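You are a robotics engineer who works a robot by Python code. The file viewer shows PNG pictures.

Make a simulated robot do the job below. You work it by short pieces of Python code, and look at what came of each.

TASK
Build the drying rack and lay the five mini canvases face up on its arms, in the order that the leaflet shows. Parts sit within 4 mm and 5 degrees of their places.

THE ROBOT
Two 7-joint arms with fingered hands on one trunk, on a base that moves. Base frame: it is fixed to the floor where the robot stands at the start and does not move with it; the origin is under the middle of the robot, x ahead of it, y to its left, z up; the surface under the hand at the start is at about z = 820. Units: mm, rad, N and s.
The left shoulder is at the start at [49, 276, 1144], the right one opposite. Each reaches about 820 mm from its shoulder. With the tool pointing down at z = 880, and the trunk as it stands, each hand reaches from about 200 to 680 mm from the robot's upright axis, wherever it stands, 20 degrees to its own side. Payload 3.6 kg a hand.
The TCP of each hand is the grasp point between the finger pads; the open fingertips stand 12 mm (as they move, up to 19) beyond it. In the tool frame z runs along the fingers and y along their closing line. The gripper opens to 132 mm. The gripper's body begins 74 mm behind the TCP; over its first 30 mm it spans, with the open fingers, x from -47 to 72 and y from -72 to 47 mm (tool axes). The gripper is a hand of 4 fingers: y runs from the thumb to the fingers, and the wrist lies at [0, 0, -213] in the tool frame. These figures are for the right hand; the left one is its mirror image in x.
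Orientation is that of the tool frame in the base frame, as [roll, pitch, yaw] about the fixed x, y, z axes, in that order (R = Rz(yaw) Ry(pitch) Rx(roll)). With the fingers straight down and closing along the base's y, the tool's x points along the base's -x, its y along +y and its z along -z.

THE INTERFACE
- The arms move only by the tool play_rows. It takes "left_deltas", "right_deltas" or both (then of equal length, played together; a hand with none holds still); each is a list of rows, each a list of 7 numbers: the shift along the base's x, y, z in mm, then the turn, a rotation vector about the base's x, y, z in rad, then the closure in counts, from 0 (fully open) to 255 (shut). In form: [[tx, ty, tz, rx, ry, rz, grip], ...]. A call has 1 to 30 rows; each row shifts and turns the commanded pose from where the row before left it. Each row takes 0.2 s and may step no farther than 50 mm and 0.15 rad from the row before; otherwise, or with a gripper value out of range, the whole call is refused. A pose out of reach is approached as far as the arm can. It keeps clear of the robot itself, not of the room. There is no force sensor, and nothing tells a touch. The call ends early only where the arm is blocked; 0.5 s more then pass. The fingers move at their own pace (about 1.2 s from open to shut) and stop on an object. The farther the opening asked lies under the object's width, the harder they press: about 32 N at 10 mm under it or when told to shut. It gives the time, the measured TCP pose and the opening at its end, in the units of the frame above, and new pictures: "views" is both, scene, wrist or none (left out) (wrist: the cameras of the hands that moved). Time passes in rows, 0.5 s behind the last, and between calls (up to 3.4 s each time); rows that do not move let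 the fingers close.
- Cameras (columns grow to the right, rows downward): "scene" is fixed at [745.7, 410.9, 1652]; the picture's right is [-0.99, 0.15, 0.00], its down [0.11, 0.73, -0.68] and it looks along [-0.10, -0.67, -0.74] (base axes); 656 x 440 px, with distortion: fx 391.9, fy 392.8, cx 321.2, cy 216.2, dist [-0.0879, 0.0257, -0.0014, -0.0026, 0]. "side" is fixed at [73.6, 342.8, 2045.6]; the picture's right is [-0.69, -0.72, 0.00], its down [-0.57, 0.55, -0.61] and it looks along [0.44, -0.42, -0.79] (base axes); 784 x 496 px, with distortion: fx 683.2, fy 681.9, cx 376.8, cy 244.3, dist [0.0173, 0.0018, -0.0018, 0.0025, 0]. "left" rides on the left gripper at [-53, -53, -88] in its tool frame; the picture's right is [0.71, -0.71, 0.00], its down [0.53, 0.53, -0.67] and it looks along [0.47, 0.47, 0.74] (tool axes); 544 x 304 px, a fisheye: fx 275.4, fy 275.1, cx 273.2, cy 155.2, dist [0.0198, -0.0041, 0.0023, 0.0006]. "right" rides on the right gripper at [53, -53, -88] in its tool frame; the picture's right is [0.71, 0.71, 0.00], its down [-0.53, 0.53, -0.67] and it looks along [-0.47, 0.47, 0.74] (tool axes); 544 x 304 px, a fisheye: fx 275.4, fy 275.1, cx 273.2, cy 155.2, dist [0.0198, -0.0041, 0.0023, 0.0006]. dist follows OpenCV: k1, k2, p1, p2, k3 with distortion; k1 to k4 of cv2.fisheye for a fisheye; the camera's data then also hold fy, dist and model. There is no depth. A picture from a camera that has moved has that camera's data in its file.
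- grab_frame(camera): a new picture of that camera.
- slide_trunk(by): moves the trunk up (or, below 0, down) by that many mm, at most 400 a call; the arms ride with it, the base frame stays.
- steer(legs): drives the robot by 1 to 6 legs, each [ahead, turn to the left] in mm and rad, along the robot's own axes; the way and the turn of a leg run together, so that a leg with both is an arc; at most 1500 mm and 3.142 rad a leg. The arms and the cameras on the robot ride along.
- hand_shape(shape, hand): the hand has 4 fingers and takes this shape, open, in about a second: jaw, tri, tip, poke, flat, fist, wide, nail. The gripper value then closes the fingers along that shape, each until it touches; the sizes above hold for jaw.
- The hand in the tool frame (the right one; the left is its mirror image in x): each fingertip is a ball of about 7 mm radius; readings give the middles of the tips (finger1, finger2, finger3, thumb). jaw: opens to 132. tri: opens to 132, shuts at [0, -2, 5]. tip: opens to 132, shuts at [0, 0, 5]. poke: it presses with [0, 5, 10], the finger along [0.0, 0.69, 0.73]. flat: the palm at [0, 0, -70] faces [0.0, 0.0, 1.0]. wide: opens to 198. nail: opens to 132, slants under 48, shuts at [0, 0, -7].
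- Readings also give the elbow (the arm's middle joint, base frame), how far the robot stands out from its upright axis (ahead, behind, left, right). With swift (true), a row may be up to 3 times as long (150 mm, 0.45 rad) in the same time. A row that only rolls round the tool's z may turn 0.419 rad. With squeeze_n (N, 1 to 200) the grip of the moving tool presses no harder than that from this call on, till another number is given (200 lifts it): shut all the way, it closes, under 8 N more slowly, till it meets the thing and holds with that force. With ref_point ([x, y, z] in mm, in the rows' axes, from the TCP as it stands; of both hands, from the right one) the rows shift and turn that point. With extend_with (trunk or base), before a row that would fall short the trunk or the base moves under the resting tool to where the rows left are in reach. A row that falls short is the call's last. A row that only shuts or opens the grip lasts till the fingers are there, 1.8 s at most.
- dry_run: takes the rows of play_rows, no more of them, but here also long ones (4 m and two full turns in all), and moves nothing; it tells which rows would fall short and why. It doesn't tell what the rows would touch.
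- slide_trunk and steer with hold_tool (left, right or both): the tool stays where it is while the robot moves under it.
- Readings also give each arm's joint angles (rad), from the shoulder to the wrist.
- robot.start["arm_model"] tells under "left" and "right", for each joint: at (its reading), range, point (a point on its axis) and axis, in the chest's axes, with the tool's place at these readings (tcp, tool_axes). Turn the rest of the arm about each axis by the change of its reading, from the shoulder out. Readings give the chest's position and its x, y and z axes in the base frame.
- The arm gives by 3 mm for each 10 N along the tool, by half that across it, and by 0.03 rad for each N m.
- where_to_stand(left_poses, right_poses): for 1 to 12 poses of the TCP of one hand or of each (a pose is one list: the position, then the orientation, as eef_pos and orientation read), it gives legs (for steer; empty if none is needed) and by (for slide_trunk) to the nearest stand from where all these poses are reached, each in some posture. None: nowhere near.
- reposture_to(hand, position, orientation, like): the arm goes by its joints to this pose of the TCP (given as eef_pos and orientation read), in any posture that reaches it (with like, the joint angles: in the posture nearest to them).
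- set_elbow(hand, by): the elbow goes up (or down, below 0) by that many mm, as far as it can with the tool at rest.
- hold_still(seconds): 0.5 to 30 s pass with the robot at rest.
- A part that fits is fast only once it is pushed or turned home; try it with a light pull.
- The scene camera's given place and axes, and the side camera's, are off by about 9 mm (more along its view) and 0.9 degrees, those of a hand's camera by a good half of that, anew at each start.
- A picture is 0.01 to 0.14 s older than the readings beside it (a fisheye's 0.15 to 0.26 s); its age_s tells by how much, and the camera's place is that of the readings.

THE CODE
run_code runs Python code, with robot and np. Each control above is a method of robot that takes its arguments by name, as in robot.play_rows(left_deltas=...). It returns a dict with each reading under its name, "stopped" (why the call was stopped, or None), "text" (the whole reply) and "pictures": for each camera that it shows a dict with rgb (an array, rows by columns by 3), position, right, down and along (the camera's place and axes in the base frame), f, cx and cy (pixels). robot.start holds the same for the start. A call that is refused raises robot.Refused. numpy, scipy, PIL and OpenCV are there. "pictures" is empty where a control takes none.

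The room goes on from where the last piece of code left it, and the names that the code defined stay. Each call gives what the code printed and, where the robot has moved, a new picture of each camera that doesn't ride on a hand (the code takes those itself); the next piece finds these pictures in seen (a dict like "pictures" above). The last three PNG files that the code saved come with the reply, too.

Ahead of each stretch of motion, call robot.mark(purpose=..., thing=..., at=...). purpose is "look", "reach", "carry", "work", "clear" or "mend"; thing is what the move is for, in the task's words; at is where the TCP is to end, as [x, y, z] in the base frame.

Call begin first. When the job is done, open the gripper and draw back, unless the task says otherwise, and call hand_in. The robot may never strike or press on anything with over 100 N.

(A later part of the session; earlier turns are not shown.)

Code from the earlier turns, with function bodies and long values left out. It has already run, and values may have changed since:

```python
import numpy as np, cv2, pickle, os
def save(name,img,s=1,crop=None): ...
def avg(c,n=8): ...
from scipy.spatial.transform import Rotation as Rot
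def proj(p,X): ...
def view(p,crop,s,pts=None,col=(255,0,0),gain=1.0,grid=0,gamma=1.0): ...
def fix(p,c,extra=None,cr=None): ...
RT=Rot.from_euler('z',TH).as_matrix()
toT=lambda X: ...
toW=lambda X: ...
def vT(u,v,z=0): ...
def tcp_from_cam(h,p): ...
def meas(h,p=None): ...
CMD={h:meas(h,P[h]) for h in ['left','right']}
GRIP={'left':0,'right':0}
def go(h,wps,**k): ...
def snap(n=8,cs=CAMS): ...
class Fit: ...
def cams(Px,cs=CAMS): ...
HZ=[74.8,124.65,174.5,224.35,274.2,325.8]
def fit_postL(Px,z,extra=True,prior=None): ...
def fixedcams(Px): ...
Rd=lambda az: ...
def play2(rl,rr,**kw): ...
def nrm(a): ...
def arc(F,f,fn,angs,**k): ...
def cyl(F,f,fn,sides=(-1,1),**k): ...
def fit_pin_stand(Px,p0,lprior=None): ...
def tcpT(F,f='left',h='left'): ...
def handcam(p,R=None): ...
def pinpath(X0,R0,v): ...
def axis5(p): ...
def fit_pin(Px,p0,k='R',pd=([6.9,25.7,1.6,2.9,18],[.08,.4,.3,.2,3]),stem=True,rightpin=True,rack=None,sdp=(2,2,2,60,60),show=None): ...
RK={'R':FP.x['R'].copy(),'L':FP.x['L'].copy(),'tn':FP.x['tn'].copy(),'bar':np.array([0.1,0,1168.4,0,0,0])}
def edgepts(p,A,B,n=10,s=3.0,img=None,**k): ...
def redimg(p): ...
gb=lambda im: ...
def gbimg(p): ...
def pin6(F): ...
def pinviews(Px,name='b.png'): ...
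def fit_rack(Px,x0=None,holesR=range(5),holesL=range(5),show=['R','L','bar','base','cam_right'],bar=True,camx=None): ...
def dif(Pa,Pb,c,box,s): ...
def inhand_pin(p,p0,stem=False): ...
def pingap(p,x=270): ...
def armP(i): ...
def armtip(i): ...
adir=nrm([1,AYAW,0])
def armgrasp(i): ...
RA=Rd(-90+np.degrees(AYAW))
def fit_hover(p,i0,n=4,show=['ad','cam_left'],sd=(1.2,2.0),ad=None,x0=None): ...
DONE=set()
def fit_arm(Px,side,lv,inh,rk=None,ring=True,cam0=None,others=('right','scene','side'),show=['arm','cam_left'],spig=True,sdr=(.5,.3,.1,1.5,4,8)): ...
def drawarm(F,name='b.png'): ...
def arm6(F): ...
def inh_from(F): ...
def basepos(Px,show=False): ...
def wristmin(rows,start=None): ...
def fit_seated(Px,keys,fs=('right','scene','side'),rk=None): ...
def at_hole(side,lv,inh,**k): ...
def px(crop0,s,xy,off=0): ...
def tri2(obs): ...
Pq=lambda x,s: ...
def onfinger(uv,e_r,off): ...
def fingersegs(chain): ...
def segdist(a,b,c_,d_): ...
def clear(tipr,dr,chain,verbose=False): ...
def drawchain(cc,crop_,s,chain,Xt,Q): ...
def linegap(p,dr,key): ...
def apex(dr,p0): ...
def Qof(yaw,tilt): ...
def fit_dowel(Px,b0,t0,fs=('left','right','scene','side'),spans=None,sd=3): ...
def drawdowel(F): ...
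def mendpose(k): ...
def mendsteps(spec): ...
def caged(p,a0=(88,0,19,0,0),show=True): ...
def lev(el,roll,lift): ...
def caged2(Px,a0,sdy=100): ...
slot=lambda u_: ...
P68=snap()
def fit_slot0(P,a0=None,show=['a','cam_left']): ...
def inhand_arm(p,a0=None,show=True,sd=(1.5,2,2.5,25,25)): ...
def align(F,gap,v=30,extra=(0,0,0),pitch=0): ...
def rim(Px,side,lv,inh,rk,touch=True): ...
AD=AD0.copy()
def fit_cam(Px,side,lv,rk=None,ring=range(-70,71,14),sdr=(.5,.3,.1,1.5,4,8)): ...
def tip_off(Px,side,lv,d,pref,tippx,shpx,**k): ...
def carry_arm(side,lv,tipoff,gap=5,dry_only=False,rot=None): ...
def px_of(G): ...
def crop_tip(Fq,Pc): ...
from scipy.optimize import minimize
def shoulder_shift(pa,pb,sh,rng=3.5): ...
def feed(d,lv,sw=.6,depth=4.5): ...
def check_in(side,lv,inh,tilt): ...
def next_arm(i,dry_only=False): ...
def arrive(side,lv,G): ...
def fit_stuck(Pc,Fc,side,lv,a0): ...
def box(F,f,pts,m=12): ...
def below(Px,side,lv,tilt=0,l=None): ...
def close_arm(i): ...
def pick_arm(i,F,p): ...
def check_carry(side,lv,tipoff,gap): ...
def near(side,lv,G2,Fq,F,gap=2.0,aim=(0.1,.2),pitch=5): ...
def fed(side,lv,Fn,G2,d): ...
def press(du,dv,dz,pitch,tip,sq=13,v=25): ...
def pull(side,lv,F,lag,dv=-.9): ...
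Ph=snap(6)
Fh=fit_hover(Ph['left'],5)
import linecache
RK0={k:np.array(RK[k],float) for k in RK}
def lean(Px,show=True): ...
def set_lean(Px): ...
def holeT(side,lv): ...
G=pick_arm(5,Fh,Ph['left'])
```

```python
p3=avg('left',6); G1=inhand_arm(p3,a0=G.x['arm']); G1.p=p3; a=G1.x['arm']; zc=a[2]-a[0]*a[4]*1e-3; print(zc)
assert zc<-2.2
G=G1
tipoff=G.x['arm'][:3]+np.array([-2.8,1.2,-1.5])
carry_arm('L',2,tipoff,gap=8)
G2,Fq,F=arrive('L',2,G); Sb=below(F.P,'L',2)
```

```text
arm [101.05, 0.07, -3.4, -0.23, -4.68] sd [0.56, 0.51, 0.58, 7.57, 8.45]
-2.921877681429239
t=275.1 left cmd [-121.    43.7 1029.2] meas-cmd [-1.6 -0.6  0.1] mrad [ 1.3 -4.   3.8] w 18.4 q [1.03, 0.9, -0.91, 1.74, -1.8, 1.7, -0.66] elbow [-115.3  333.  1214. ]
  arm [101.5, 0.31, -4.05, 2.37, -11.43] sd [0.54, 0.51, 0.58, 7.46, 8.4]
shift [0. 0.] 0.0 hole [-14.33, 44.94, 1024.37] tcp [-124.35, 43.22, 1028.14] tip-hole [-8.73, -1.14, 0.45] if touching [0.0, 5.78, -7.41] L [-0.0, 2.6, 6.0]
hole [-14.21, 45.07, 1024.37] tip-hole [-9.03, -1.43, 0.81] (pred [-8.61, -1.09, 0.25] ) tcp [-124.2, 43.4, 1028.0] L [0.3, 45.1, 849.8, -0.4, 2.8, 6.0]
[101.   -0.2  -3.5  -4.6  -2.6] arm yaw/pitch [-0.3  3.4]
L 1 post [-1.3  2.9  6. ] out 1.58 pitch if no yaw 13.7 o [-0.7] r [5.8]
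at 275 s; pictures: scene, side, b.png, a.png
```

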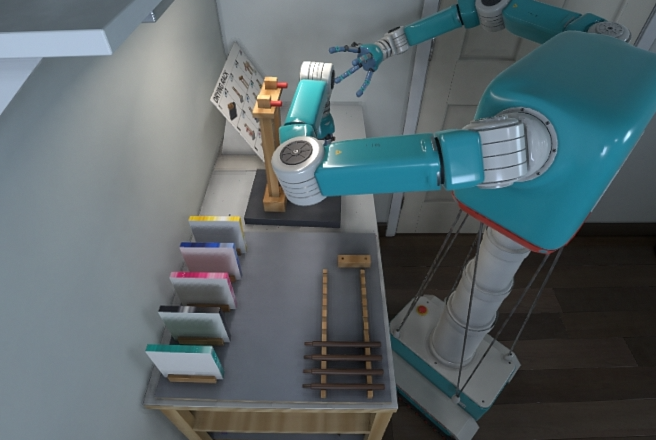

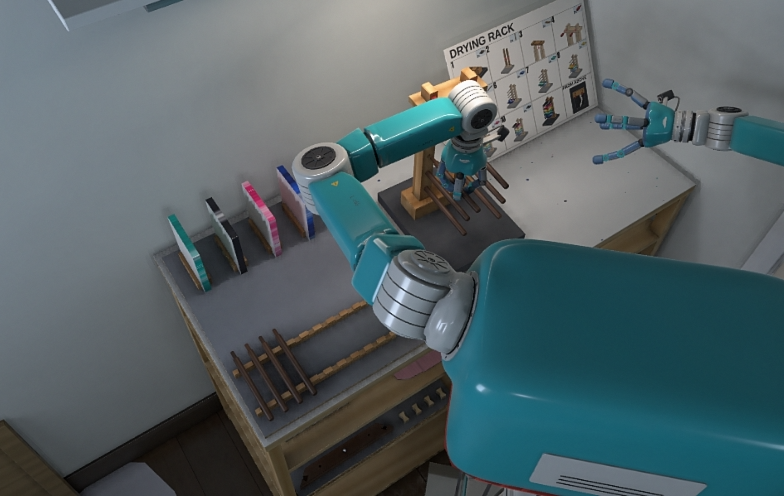

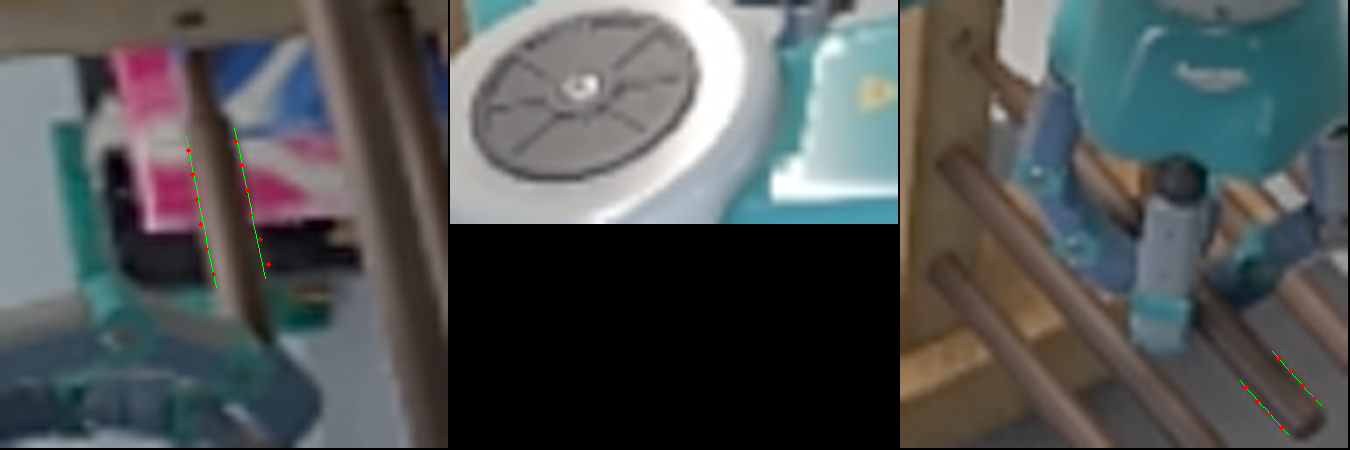

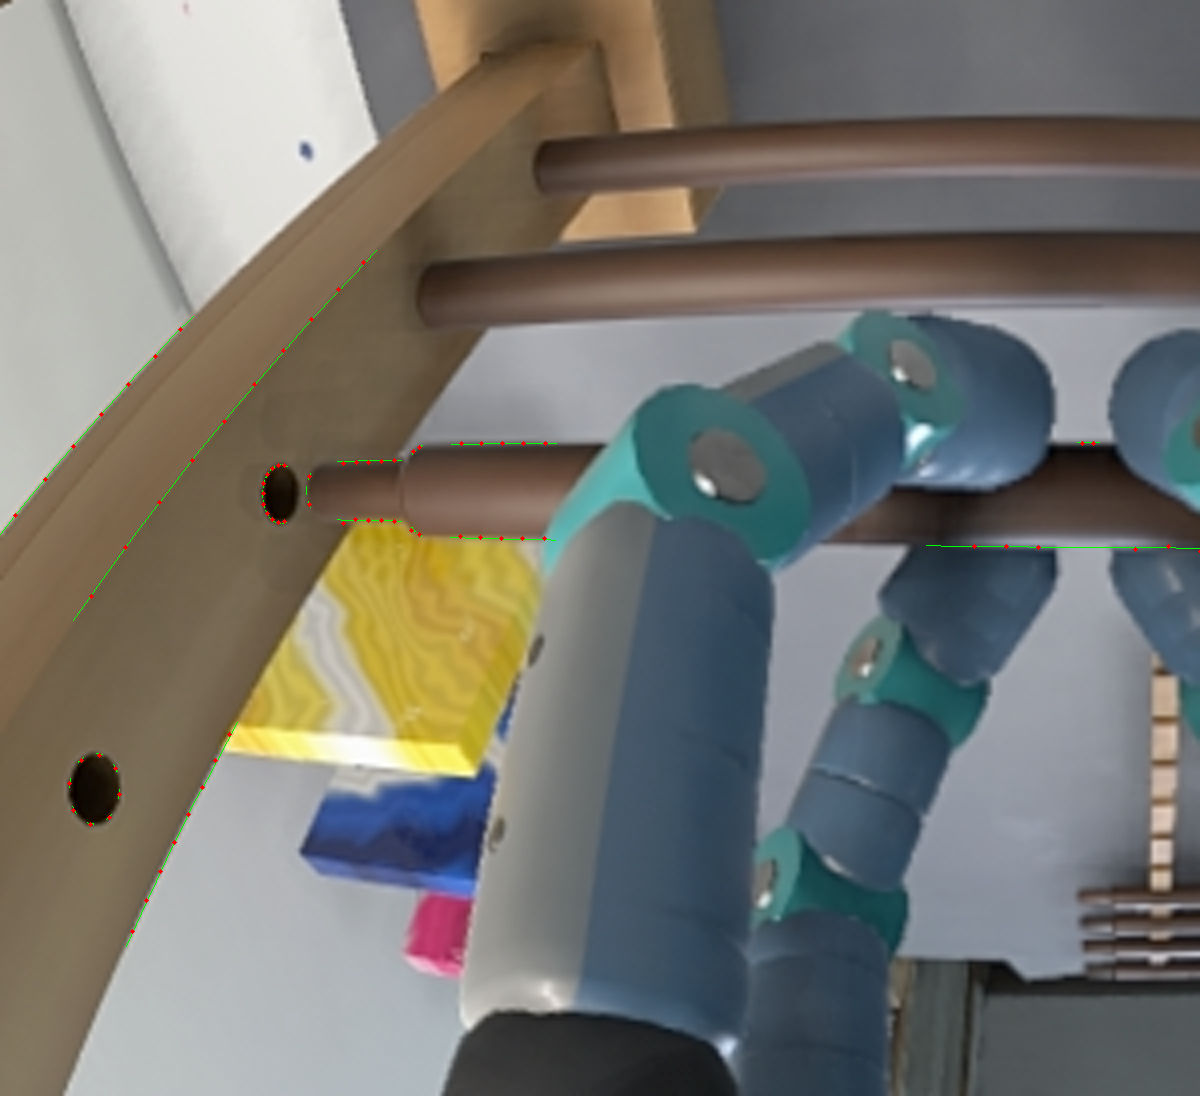

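```python
Fn=near('L',2,G2,Fq,F,aim=(-.3,.5),pitch=8)
```

```text
t=276.4 left cmd [-114.    44.7 1030.1] meas-cmd [-1.6  0.2  0.7] mrad [ 2.7 -6.5  2.7] w 18.4 q [1.03, 0.91, -0.91, 1.72, -1.78, 1.7, -0.69] elbow [-117.5  335.2 1218. ]
shift [ 0.1 -0.1] 0.153 hole [-14.49, 45.09, 1024.36] tcp [-116.5, 45.09, 1029.19] tip-hole [-0.8, 0.4, 0.5] if touching [0.0, 1.03, -0.22] L [-0.4, 1.6, 3.3]
crescent px [2.9, 2.1, 1.9, 2.0, 2.2] D 101.23
at 276 s; pictures: scene, side, c.png
```

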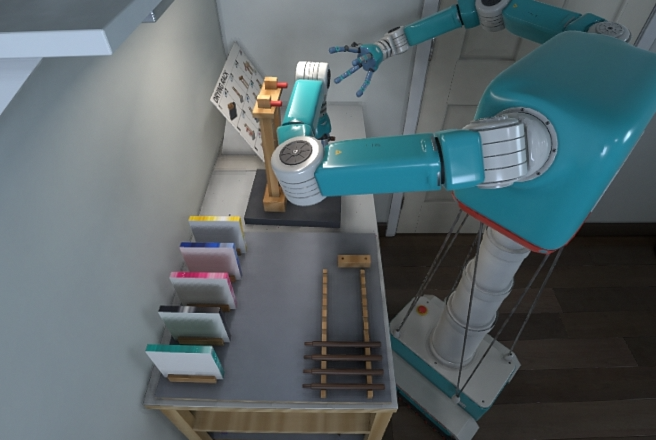

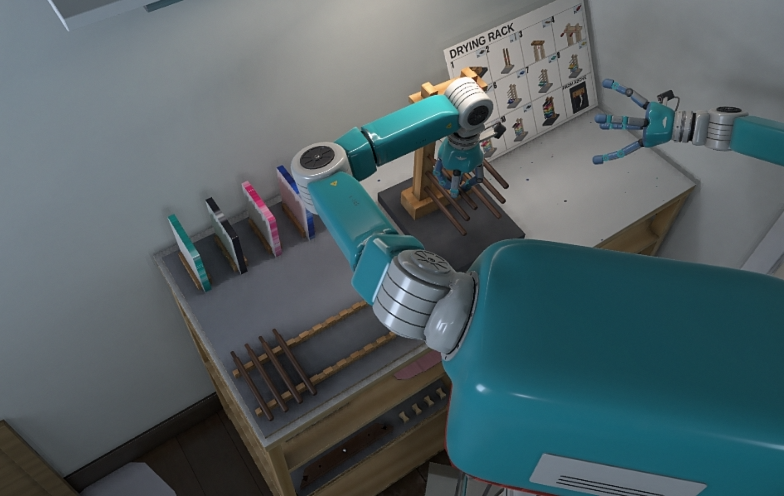

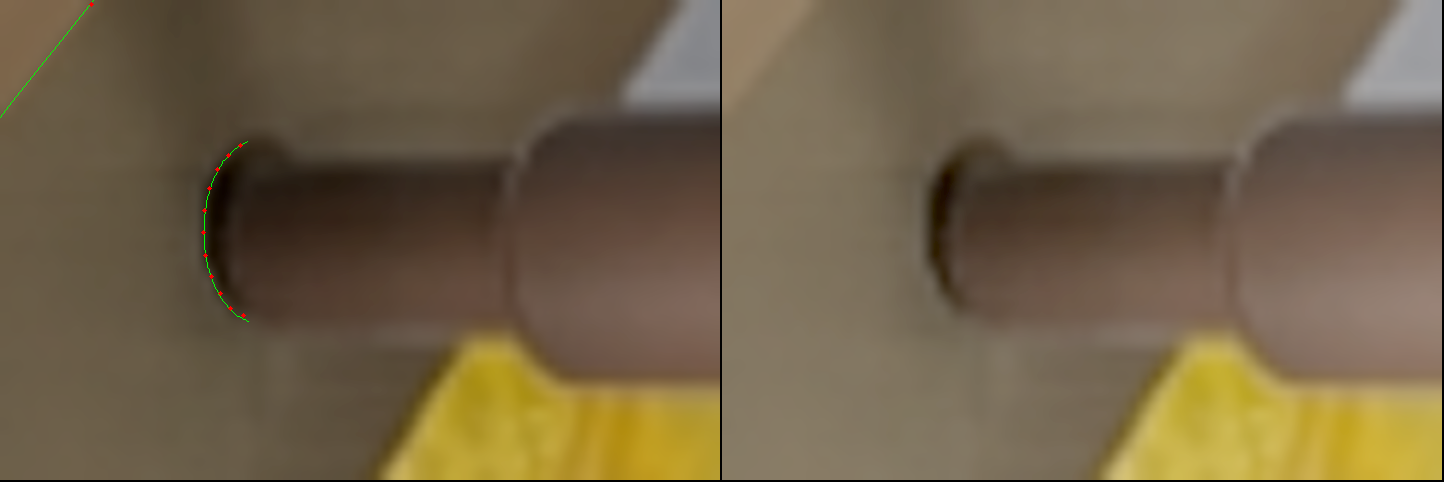

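```python
Fq=fed('L',2,Fn,G2,[-.9,.5,.35])
```

```text
t=278.4 left cmd [-107.1   44.2 1029.8] meas-cmd [-1.9  0.3 -0.8] mrad [ 2.  -6.8  3.5] w 18.2 q [1.04, 0.91, -0.91, 1.69, -1.79, 1.69, -0.71] elbow [-117.5  335.2 1218. ]
shift [ 0.2 -0.1] 0.179 hole [-12.95, 45.43, 1024.54] tcp [-109.62, 45.12, 1028.62] tip-hole [4.34, 0.12, -0.04] if touching [0.0, -3.35, 3.94] L [-2.3, 12.2, 7.1]
at 278 s; pictures: scene, side, c.png
```

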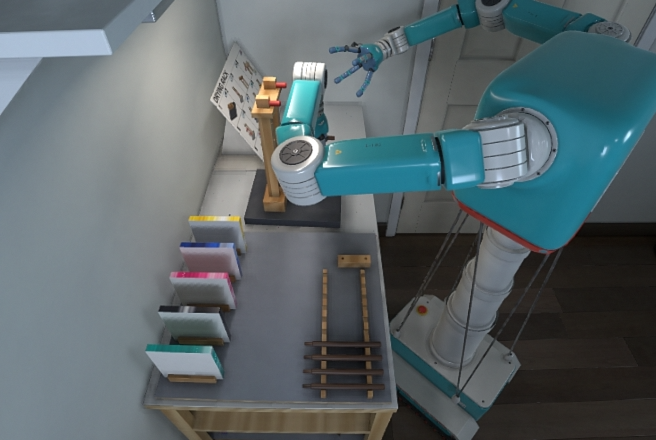

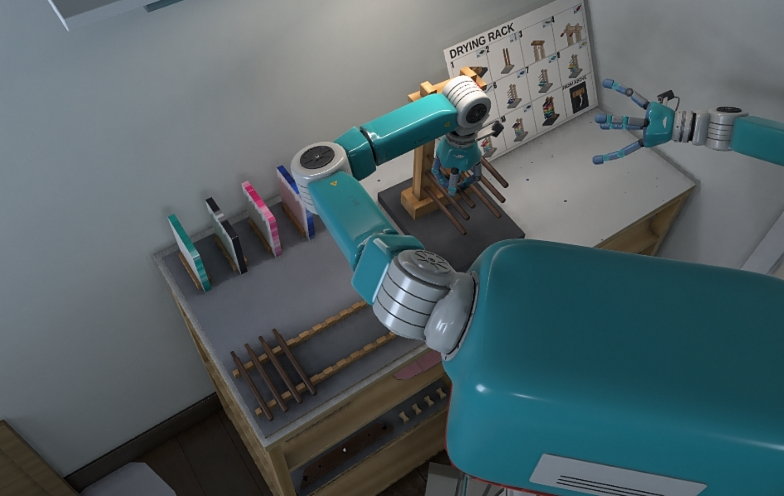

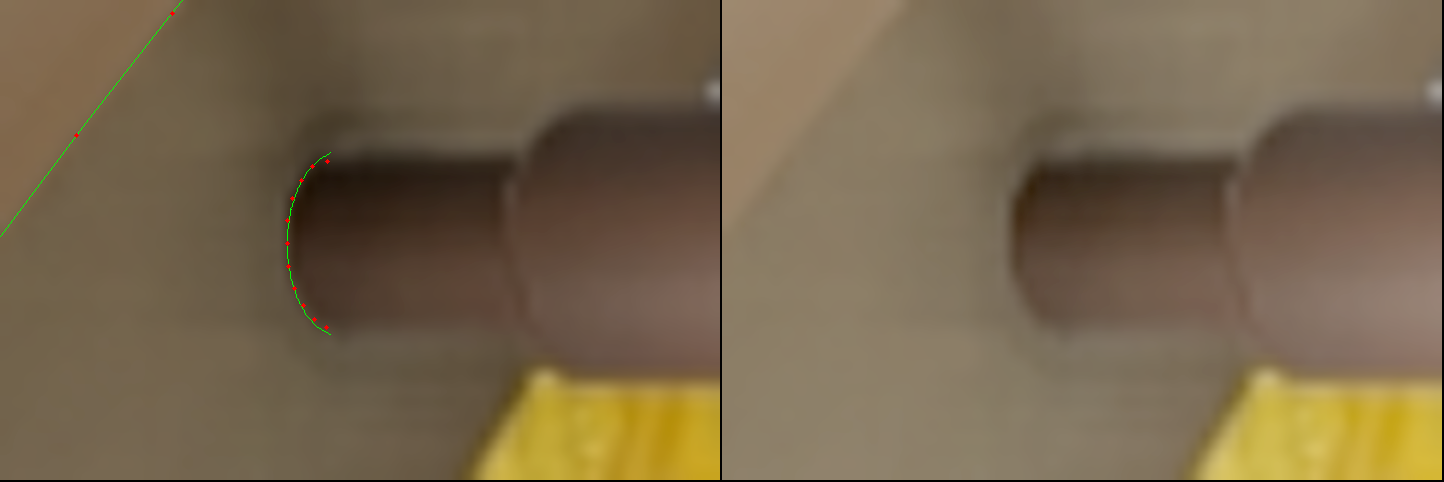

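```python
press(20.5,.3,1.0,10,Fq.tip,sq=12)
F=check_in('L',2,[100.3,.5,-3,0,0],21); print(F.x['arm'][3:]); save('c.png',view(F.P['left'],(65,115,145,170),10,gamma=.6))
```

```text
t=280.2 left cmd [ -86.6   44.5 1031.8] meas-cmd [-6.5  0.   0.2] mrad [ 0.8  5.  -4.4] w 18.3 q [1.05, 0.92, -0.9, 1.61, -1.77, 1.69, -0.79] elbow [-116.7  331.5 1221.2]
hole [-11.07, 45.17, 1024.66] tip-hole [17.21, -0.74, 0.06] (pred [17.31, 0.12, 0.03] ) tcp [-93.7, 45.1, 1030.0] L [0.5, 45.0, 849.9, -1.2, 19.6, 3.9]
depth 17.63 in hand [100.0, -0.4, -2.9, -7.5, -0.2] base [0.3 0.5 2.6]
[-10.1 -24.1]
at 280 s; pictures: scene, side, c.png
```

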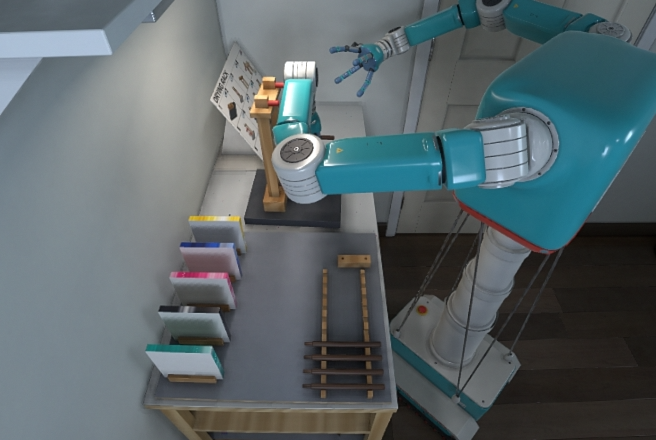

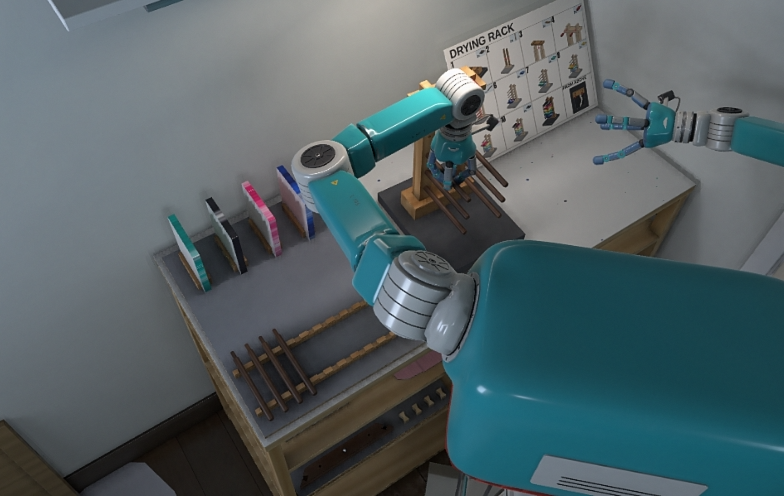

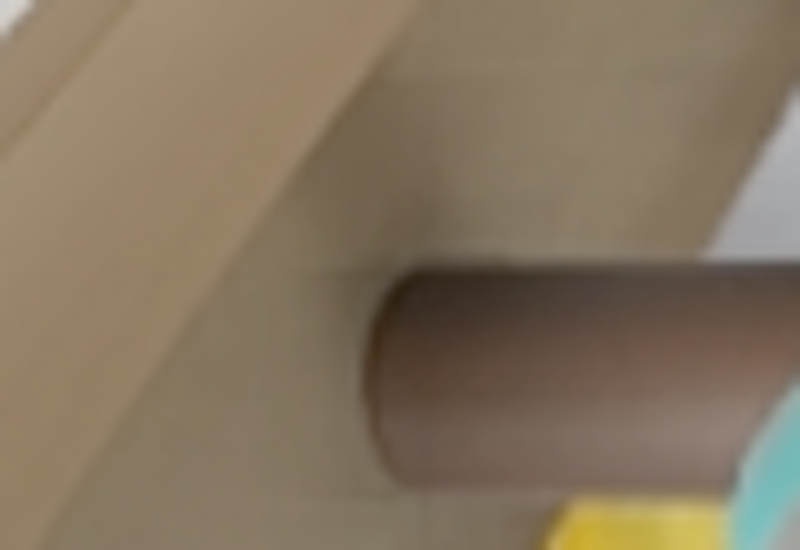

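```python
F=pull('L',2,F,6.5,dv=-.2)
```

```text
t=281.7 left cmd [-101.1   44.3 1028.2] meas-cmd [ 0.5  0.3 -0.1] mrad [ 4.  -0.3  2.9] w 18.0 q [1.04, 0.91, -0.91, 1.66, -1.79, 1.69, -0.74] elbow [-117.5  332.5 1216.1]
hole [-17.66, 45.03, 1024.06] tip-hole [17.34, -0.41, 0.43] (pred [17.05, -0.6, -0.58] ) tcp [-101.4, 44.4, 1026.8] L [0.5, 45.0, 849.9, -0.7, -18.2, 4.6]
depth 17.83 in hand [101.1, -0.1, -1.9, -3.5, 9.2] base [ 0.2  0.7 -0.6]
arm yaw/pitch [-0.3  5.5]
at 282 s; pictures: scene, side
```

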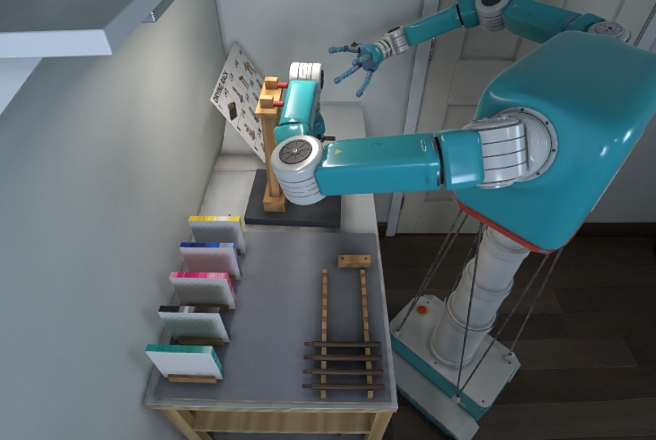

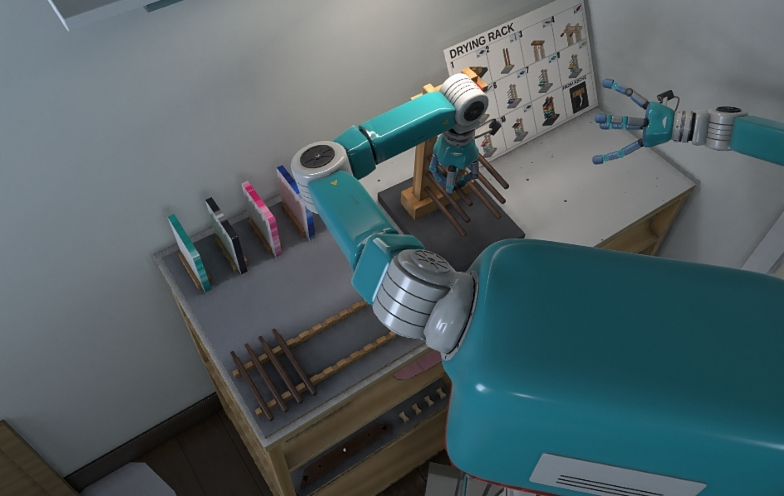

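```python
DONE.add(('L',2))
def hover(i):
    next_arm(i)
    Ph=snap(6); Fh=fit_hover(Ph['left'],i); save('a.png',Fh.draw('left',(0,30,544,304),2))
    print('reading',toT(meas('left',Ph['left'])[0])-armgrasp(i)); set_lean(Ph); return Ph,Fh
Ph,Fh=hover(6)
Fs=fit_seated(Ph,[('R',1),('L',1),('R',2),('L',2)])
```

```text
t=286.3 left cmd [-218.1  471.2  879.8] meas-cmd [-2.9  0.5 -0.7] mrad [-1.6 -1.  -1.2] w 27.3 q [-0.13, 1.93, -1.1, 2.3, -2.38, 0.46, -0.58] elbow [-225.4  585.8 1359.8]
  ad [5.18, 3.91, 167.0, 18.3] sd [0.04, 0.08, 1.0, 0.4]
  cam_left [-0.73, -0.97, -0.43, 0.35, -0.84, 2.95] sd [0.52, 0.3, 0.39, 1.76, 1.88, 0.99]
tcp - grasp [-1.43, -0.45, 27.88] rot [-2.7, 1.2, -4.0]
reading [-2.3  0.  28.3]
lean {'R': np.float64(-8.853498315541165), 'L': np.float64(-12.614283948483475)}
  R [0.2, -44.99, 849.8, -0.07, -7.11, 2.02] sd [0.6, 0.35, 0.17, 2.69, 3.22, 8.43]
  L [0.14, 45.1, 849.92, -1.25, -11.01, 0.81] sd [0.65, 0.36, 0.17, 2.91, 4.36, 11.82]
  R1 [0.76, -0.94, 4.32] sd [0.93, 9.31, 3.47]
  L1 [1.0, 7.08, 17.99] sd [0.88, 12.82, 4.72]
  R2 [0.61, -6.82, 22.5] sd [0.96, 9.37, 3.36]
  L2 [0.61, -1.7, 10.02] sd [0.94, 12.68, 4.82]
at 286 s; pictures: scene, side, a.png
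```

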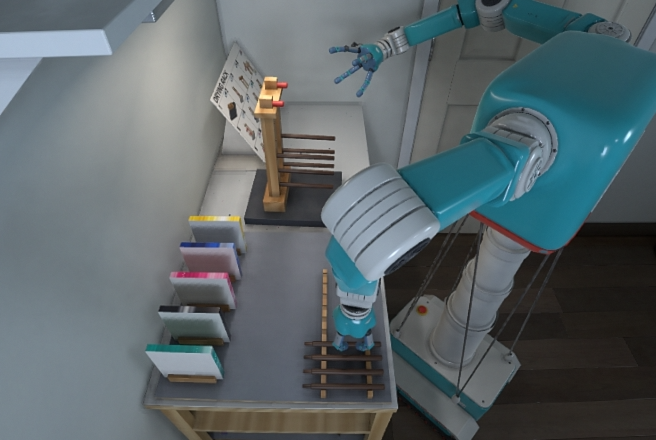

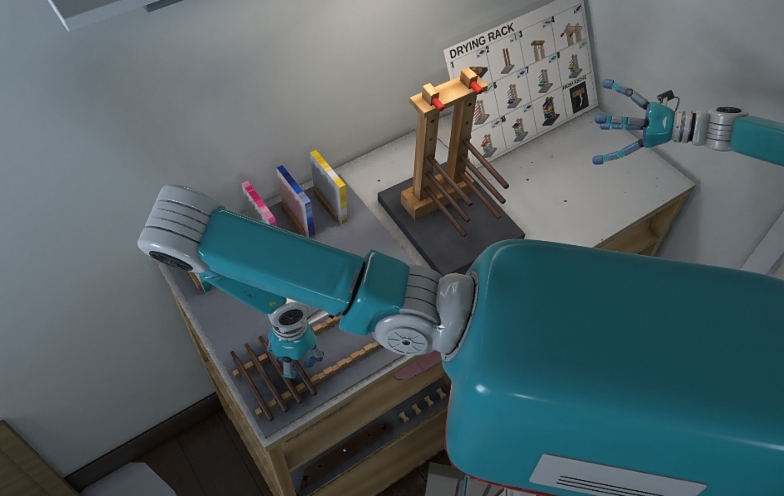

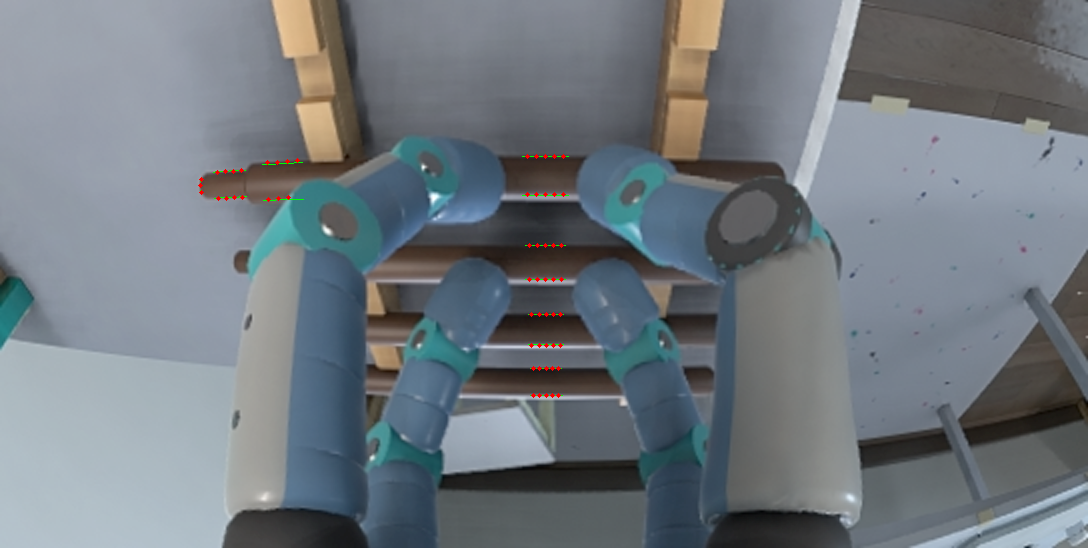

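```python
def fit_hover(p,i0,n=4,show=['ad','cam_left'],sd=(1.2,2.0)):
    c=fix(p,'left'); F=Fit({'left':c},{'ad':(AD,[.05,.1,1,.4])},campri={'left':sd})
    D=lambda x:x['ad']; tc=toT(tcp_from_cam('left',p)[0]); s0=(armtip(i0)-tc)@adir; ids=list(range(i0,min(i0+n,10)))
    for k,i in enumerate(ids):
        Pq=lambda s,i=i:armtip(i)-s*adir
        cyl(F,'left',lambda x,Pq=Pq:(Pq(s0-6),Pq(s0+6),D(x)[0]),sides=(1,),n=5,minstr=2,smax=3)
        if k==0:
            cyl(F,'left',lambda x,Pq=Pq:(Pq(3),Pq(15),D(x)[1]),n=4,minstr=2); cyl(F,'left',lambda x,Pq=Pq:(Pq(21),Pq(34),D(x)[0]),n=4,minstr=2,sg=.6)
            arc(F,'left',lambda x,Pq=Pq:(Pq(.4),adir,D(x)[1]-.2),[-30,0,30],sg=.5)
    F.solve(searches=(4,2.5),show=[])
    for k,i in enumerate(ids):
        Pq=lambda s,i=i:armtip(i)-s*adir
        cyl(F,'left',lambda x,Pq=Pq:(Pq(s0-6),Pq(s0+6),D(x)[0]),sides=(-1,),n=5,minstr=2,smax=1.3)
    F.solve(searches=(1.5,1.2),show=show); X,R=tcpT(F); F.off=X-armgrasp(i0); print('tcp - grasp',F.off.round(2).tolist(),'rot',(Rot.from_matrix(R@RA.T).as_rotvec()@RT*1e3).round(1).tolist()); return F
Fh=fit_hover(Ph['left'],6); save('b.png',Fh.draw('left',(80,90,400,250),4))
assert abs(Fh.x['ad'][0]-5.83)<.2
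def pick_arm(i,F,p):
    X0,R0=CMD['left']; rd=toT(meas('left',p)[0])-armgrasp(i); off=F.off*.6+rd*.4
    go('left',[(X0+vT(-(off[0]+.5)*.6,-off[1]*.7-.4,-off[2]+2.3),RA,GRIP['left'])],v=70)
    return close_arm(i)
G=pick_arm(6,Fh,Ph['left'])
```

```text
ad [5.89, 3.9, 167.0, 18.3] sd [0.03, 0.06, 1.0, 0.4]
  cam_left [-0.73, -1.69, -0.52, 0.45, 0.0, -2.94] sd [0.51, 0.29, 0.37, 1.74, 1.88, 0.9]
tcp - grasp [-1.51, -1.05, 27.47] rot [-2.6, -2.1, 1.0]
tcp - grasp [-0.5, 0.04, 2.7] rot [-0.7, -2.3, -1.6]
reading [0.4 0.1 2.9] both [-0.1  0.1  2.8]
t=288.7 left cmd [-217.3  471.2  854.3] meas-cmd [-1.2  0.4 -0.1] mrad [-0.8 -3.3 -2.7] w 18.0 q [-0.13, 1.84, -1.1, 2.23, -2.4, 0.5, -0.6] elbow [-222.   592.2 1335.7]
  arm [100.19, 1.36, -4.6, 10.76, 6.64] sd [0.56, 0.52, 0.6, 7.59, 8.66]
axis height in hand -5.27
at 289 s; pictures: scene, side, b.png, a.png
```

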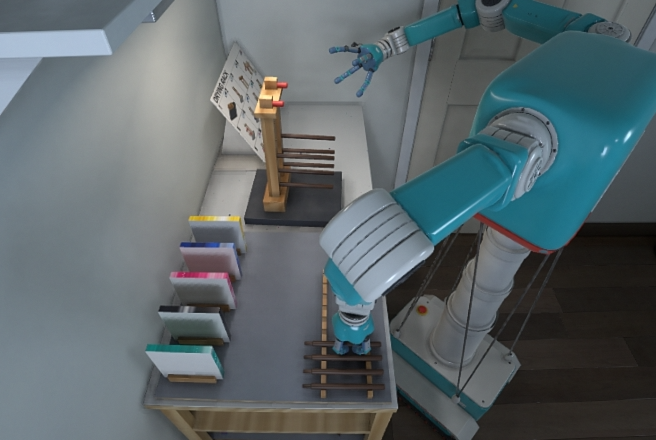

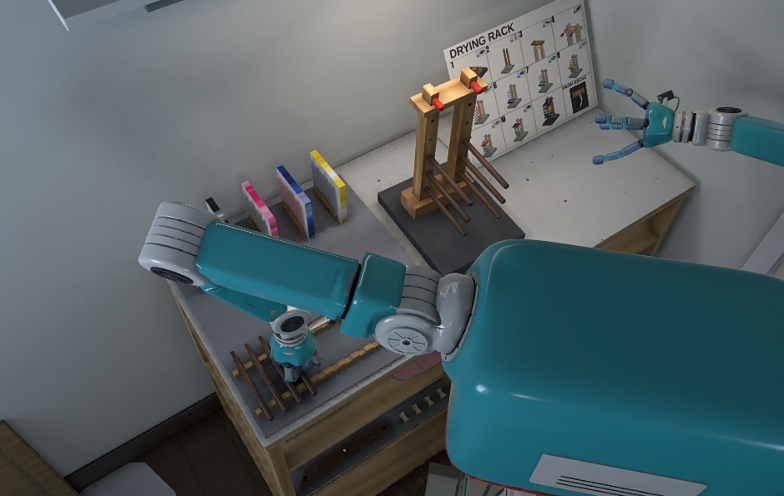

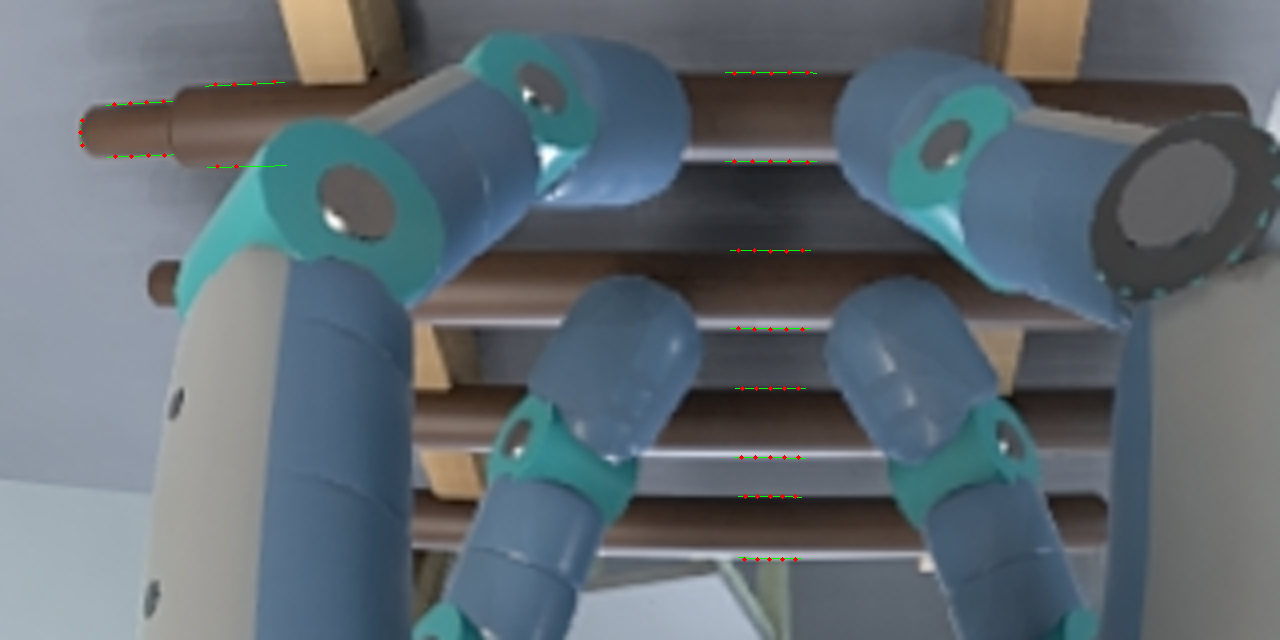

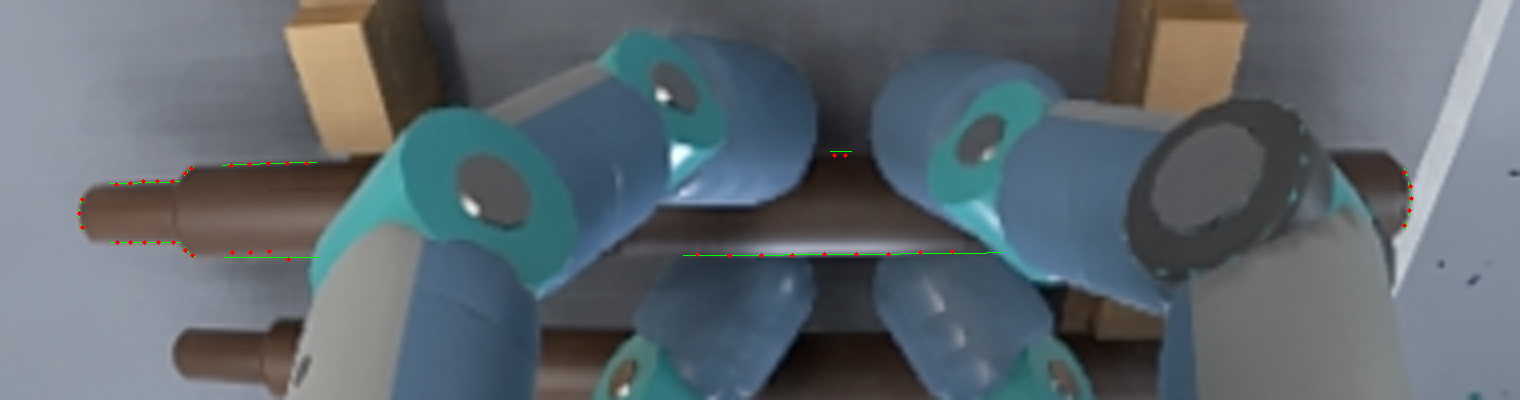

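```python
c=F.cam('right'); X,_=tcpT(F)
pts=[X+[54,0,97],X+[54,0,92],X+[54,0,102],X+[54,0,47],X+[54,0,42],X+[54,0,52],X+[76,0,89],X+[76,0,39],X]
uv=proj(c,np.array([toW(p) for p in pts])); x0,y0=(uv.mean(0)-[75,65]).astype(int)
save('a.png',view(F.P['right'],(x0,y0,x0+150,y0+130),8,pts=uv,gamma=.7))
tipoff=G.x['arm'][:3]+np.array([-2.0,1.2,-1.5])
print(holeT('R',3)); carry_arm('R',3,tipoff,gap=8,dry_only=True)
```

```text
[ -16.7  -45.  1074.1]
20 every row is in reach 274
0 [[-217.0, 471.0, 854.0]]
1 [[-217.0, 471.0, 859.0]]
2 [[-216.0, 468.0, 874.0]]
3 [[-210.0, 447.0, 897.0]]
4 [[-200.0, 410.0, 921.0]]
5 [[-188.0, 371.0, 946.0]]
6 [[-178.0, 331.0, 971.0]]
7 [[-170.0, 290.0, 993.0]]
8 [[-164.0, 247.0, 1014.0]]
9 [[-159.0, 204.0, 1034.0]]
10 [[-154.0, 161.0, 1054.0]]
11 [[-149.0, 119.0, 1073.0]]
12 [[-146.0, 82.0, 1082.0]]
13 [[-143.0, 49.0, 1082.0]]
14 [[-141.0, 17.0, 1082.0]]
15 [[-138.0, -16.0, 1081.0]]
16 [[-135.0, -39.0, 1080.0]]
17 [[-131.0, -47.0, 1080.0]]
18 [[-127.0, -47.0, 1080.0]]
19 [[-124.0, -48.0, 1080.0]]
20 [[-123.0, -48.0, 1080.0]]
at 289 s; pictures: scene, side, a.png
```

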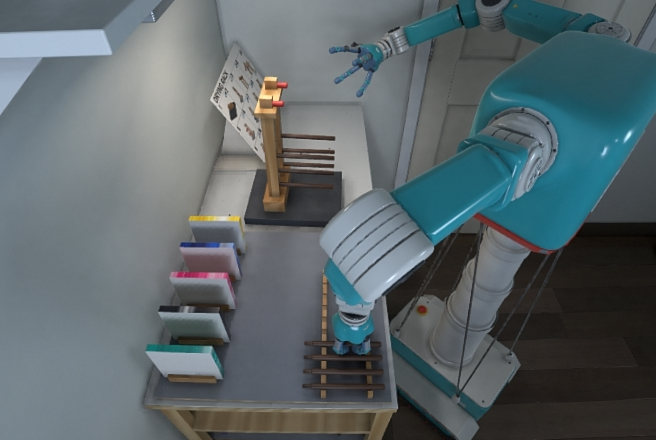

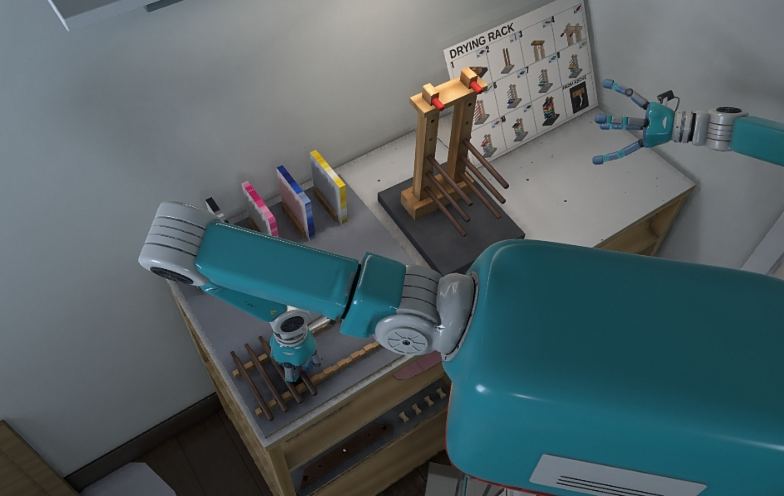

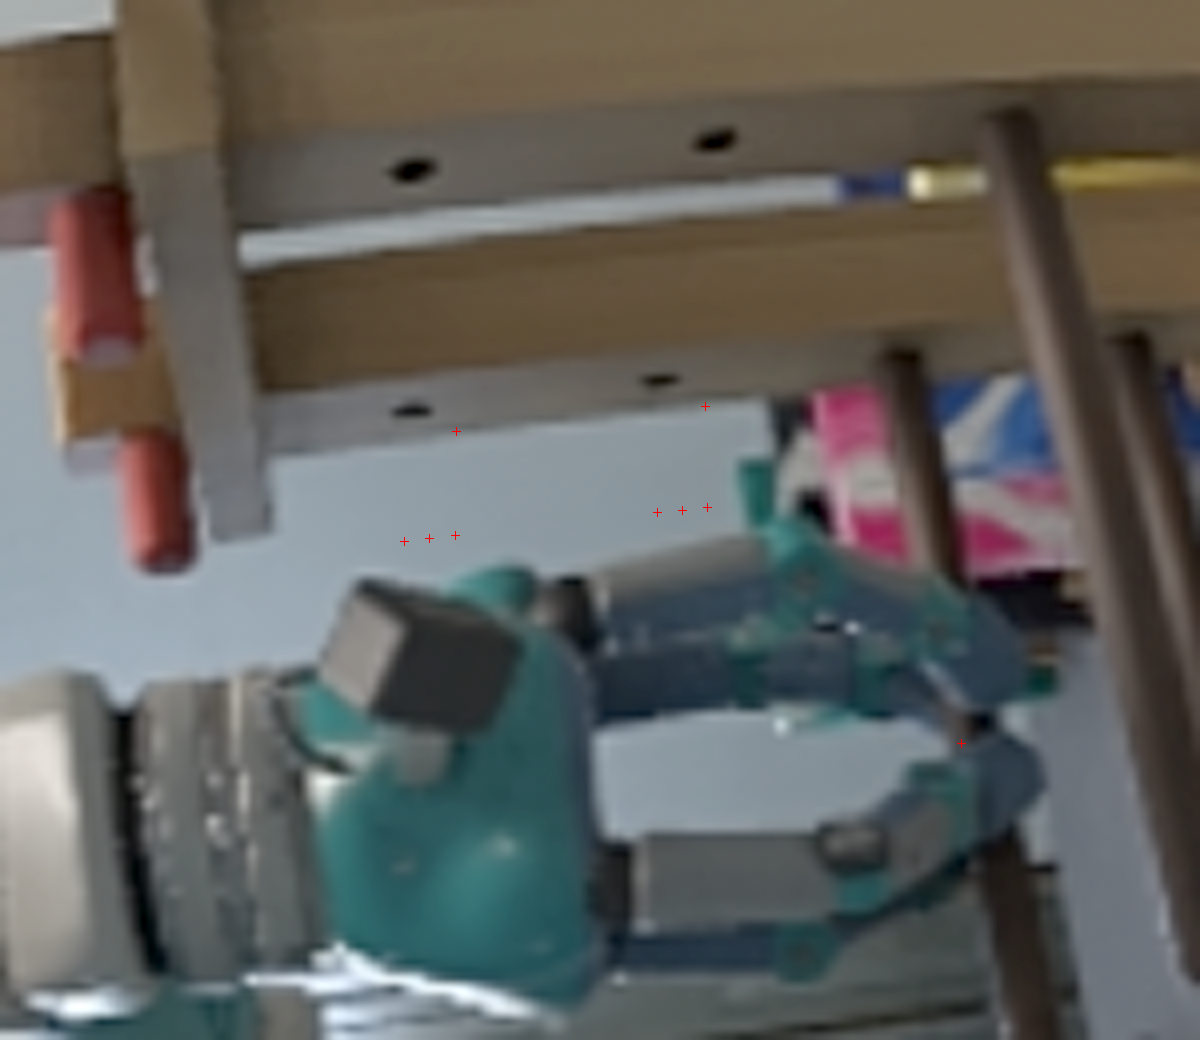

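```python
carry_arm('R',3,tipoff,gap=8)
G2,Fq,F=arrive('R',3,G)
```

```text
t=293.2 left cmd [-122.9  -47.6 1080.3] meas-cmd [-2.1 -1.2 -0.8] mrad [-0.5 -0.4  2.7] w 16.9 q [1.29, 0.69, -0.99, 1.4, -1.74, 1.73, -0.7] elbow [-134.   238.2 1255.9]
  arm [100.71, 0.55, -3.38, 11.29, 37.61] sd [0.59, 0.54, 0.61, 7.5, 8.94]
shift [0. 0.] 0.0 hole [-16.48, -44.89, 1074.01] tcp [-124.8, -47.69, 1078.86] tip-hole [-7.87, -2.21, 1.93] if touching [0.0, 4.08, -5.19] R [-0.3, -7.0, 2.5]
hole [-16.48, -44.76, 1074.0] tip-hole [-7.88, -2.24, 1.98] (pred [-7.6, -2.13, 1.71] ) tcp [-124.7, -47.4, 1078.8] R [0.1, -44.9, 849.8, -0.5, -7.2, 1.4]
[100.3   0.2  -3.    5.7  42.9] arm yaw/pitch [ 6.8 45. ]
at 293 s; pictures: scene, side, b.png, a.png
```

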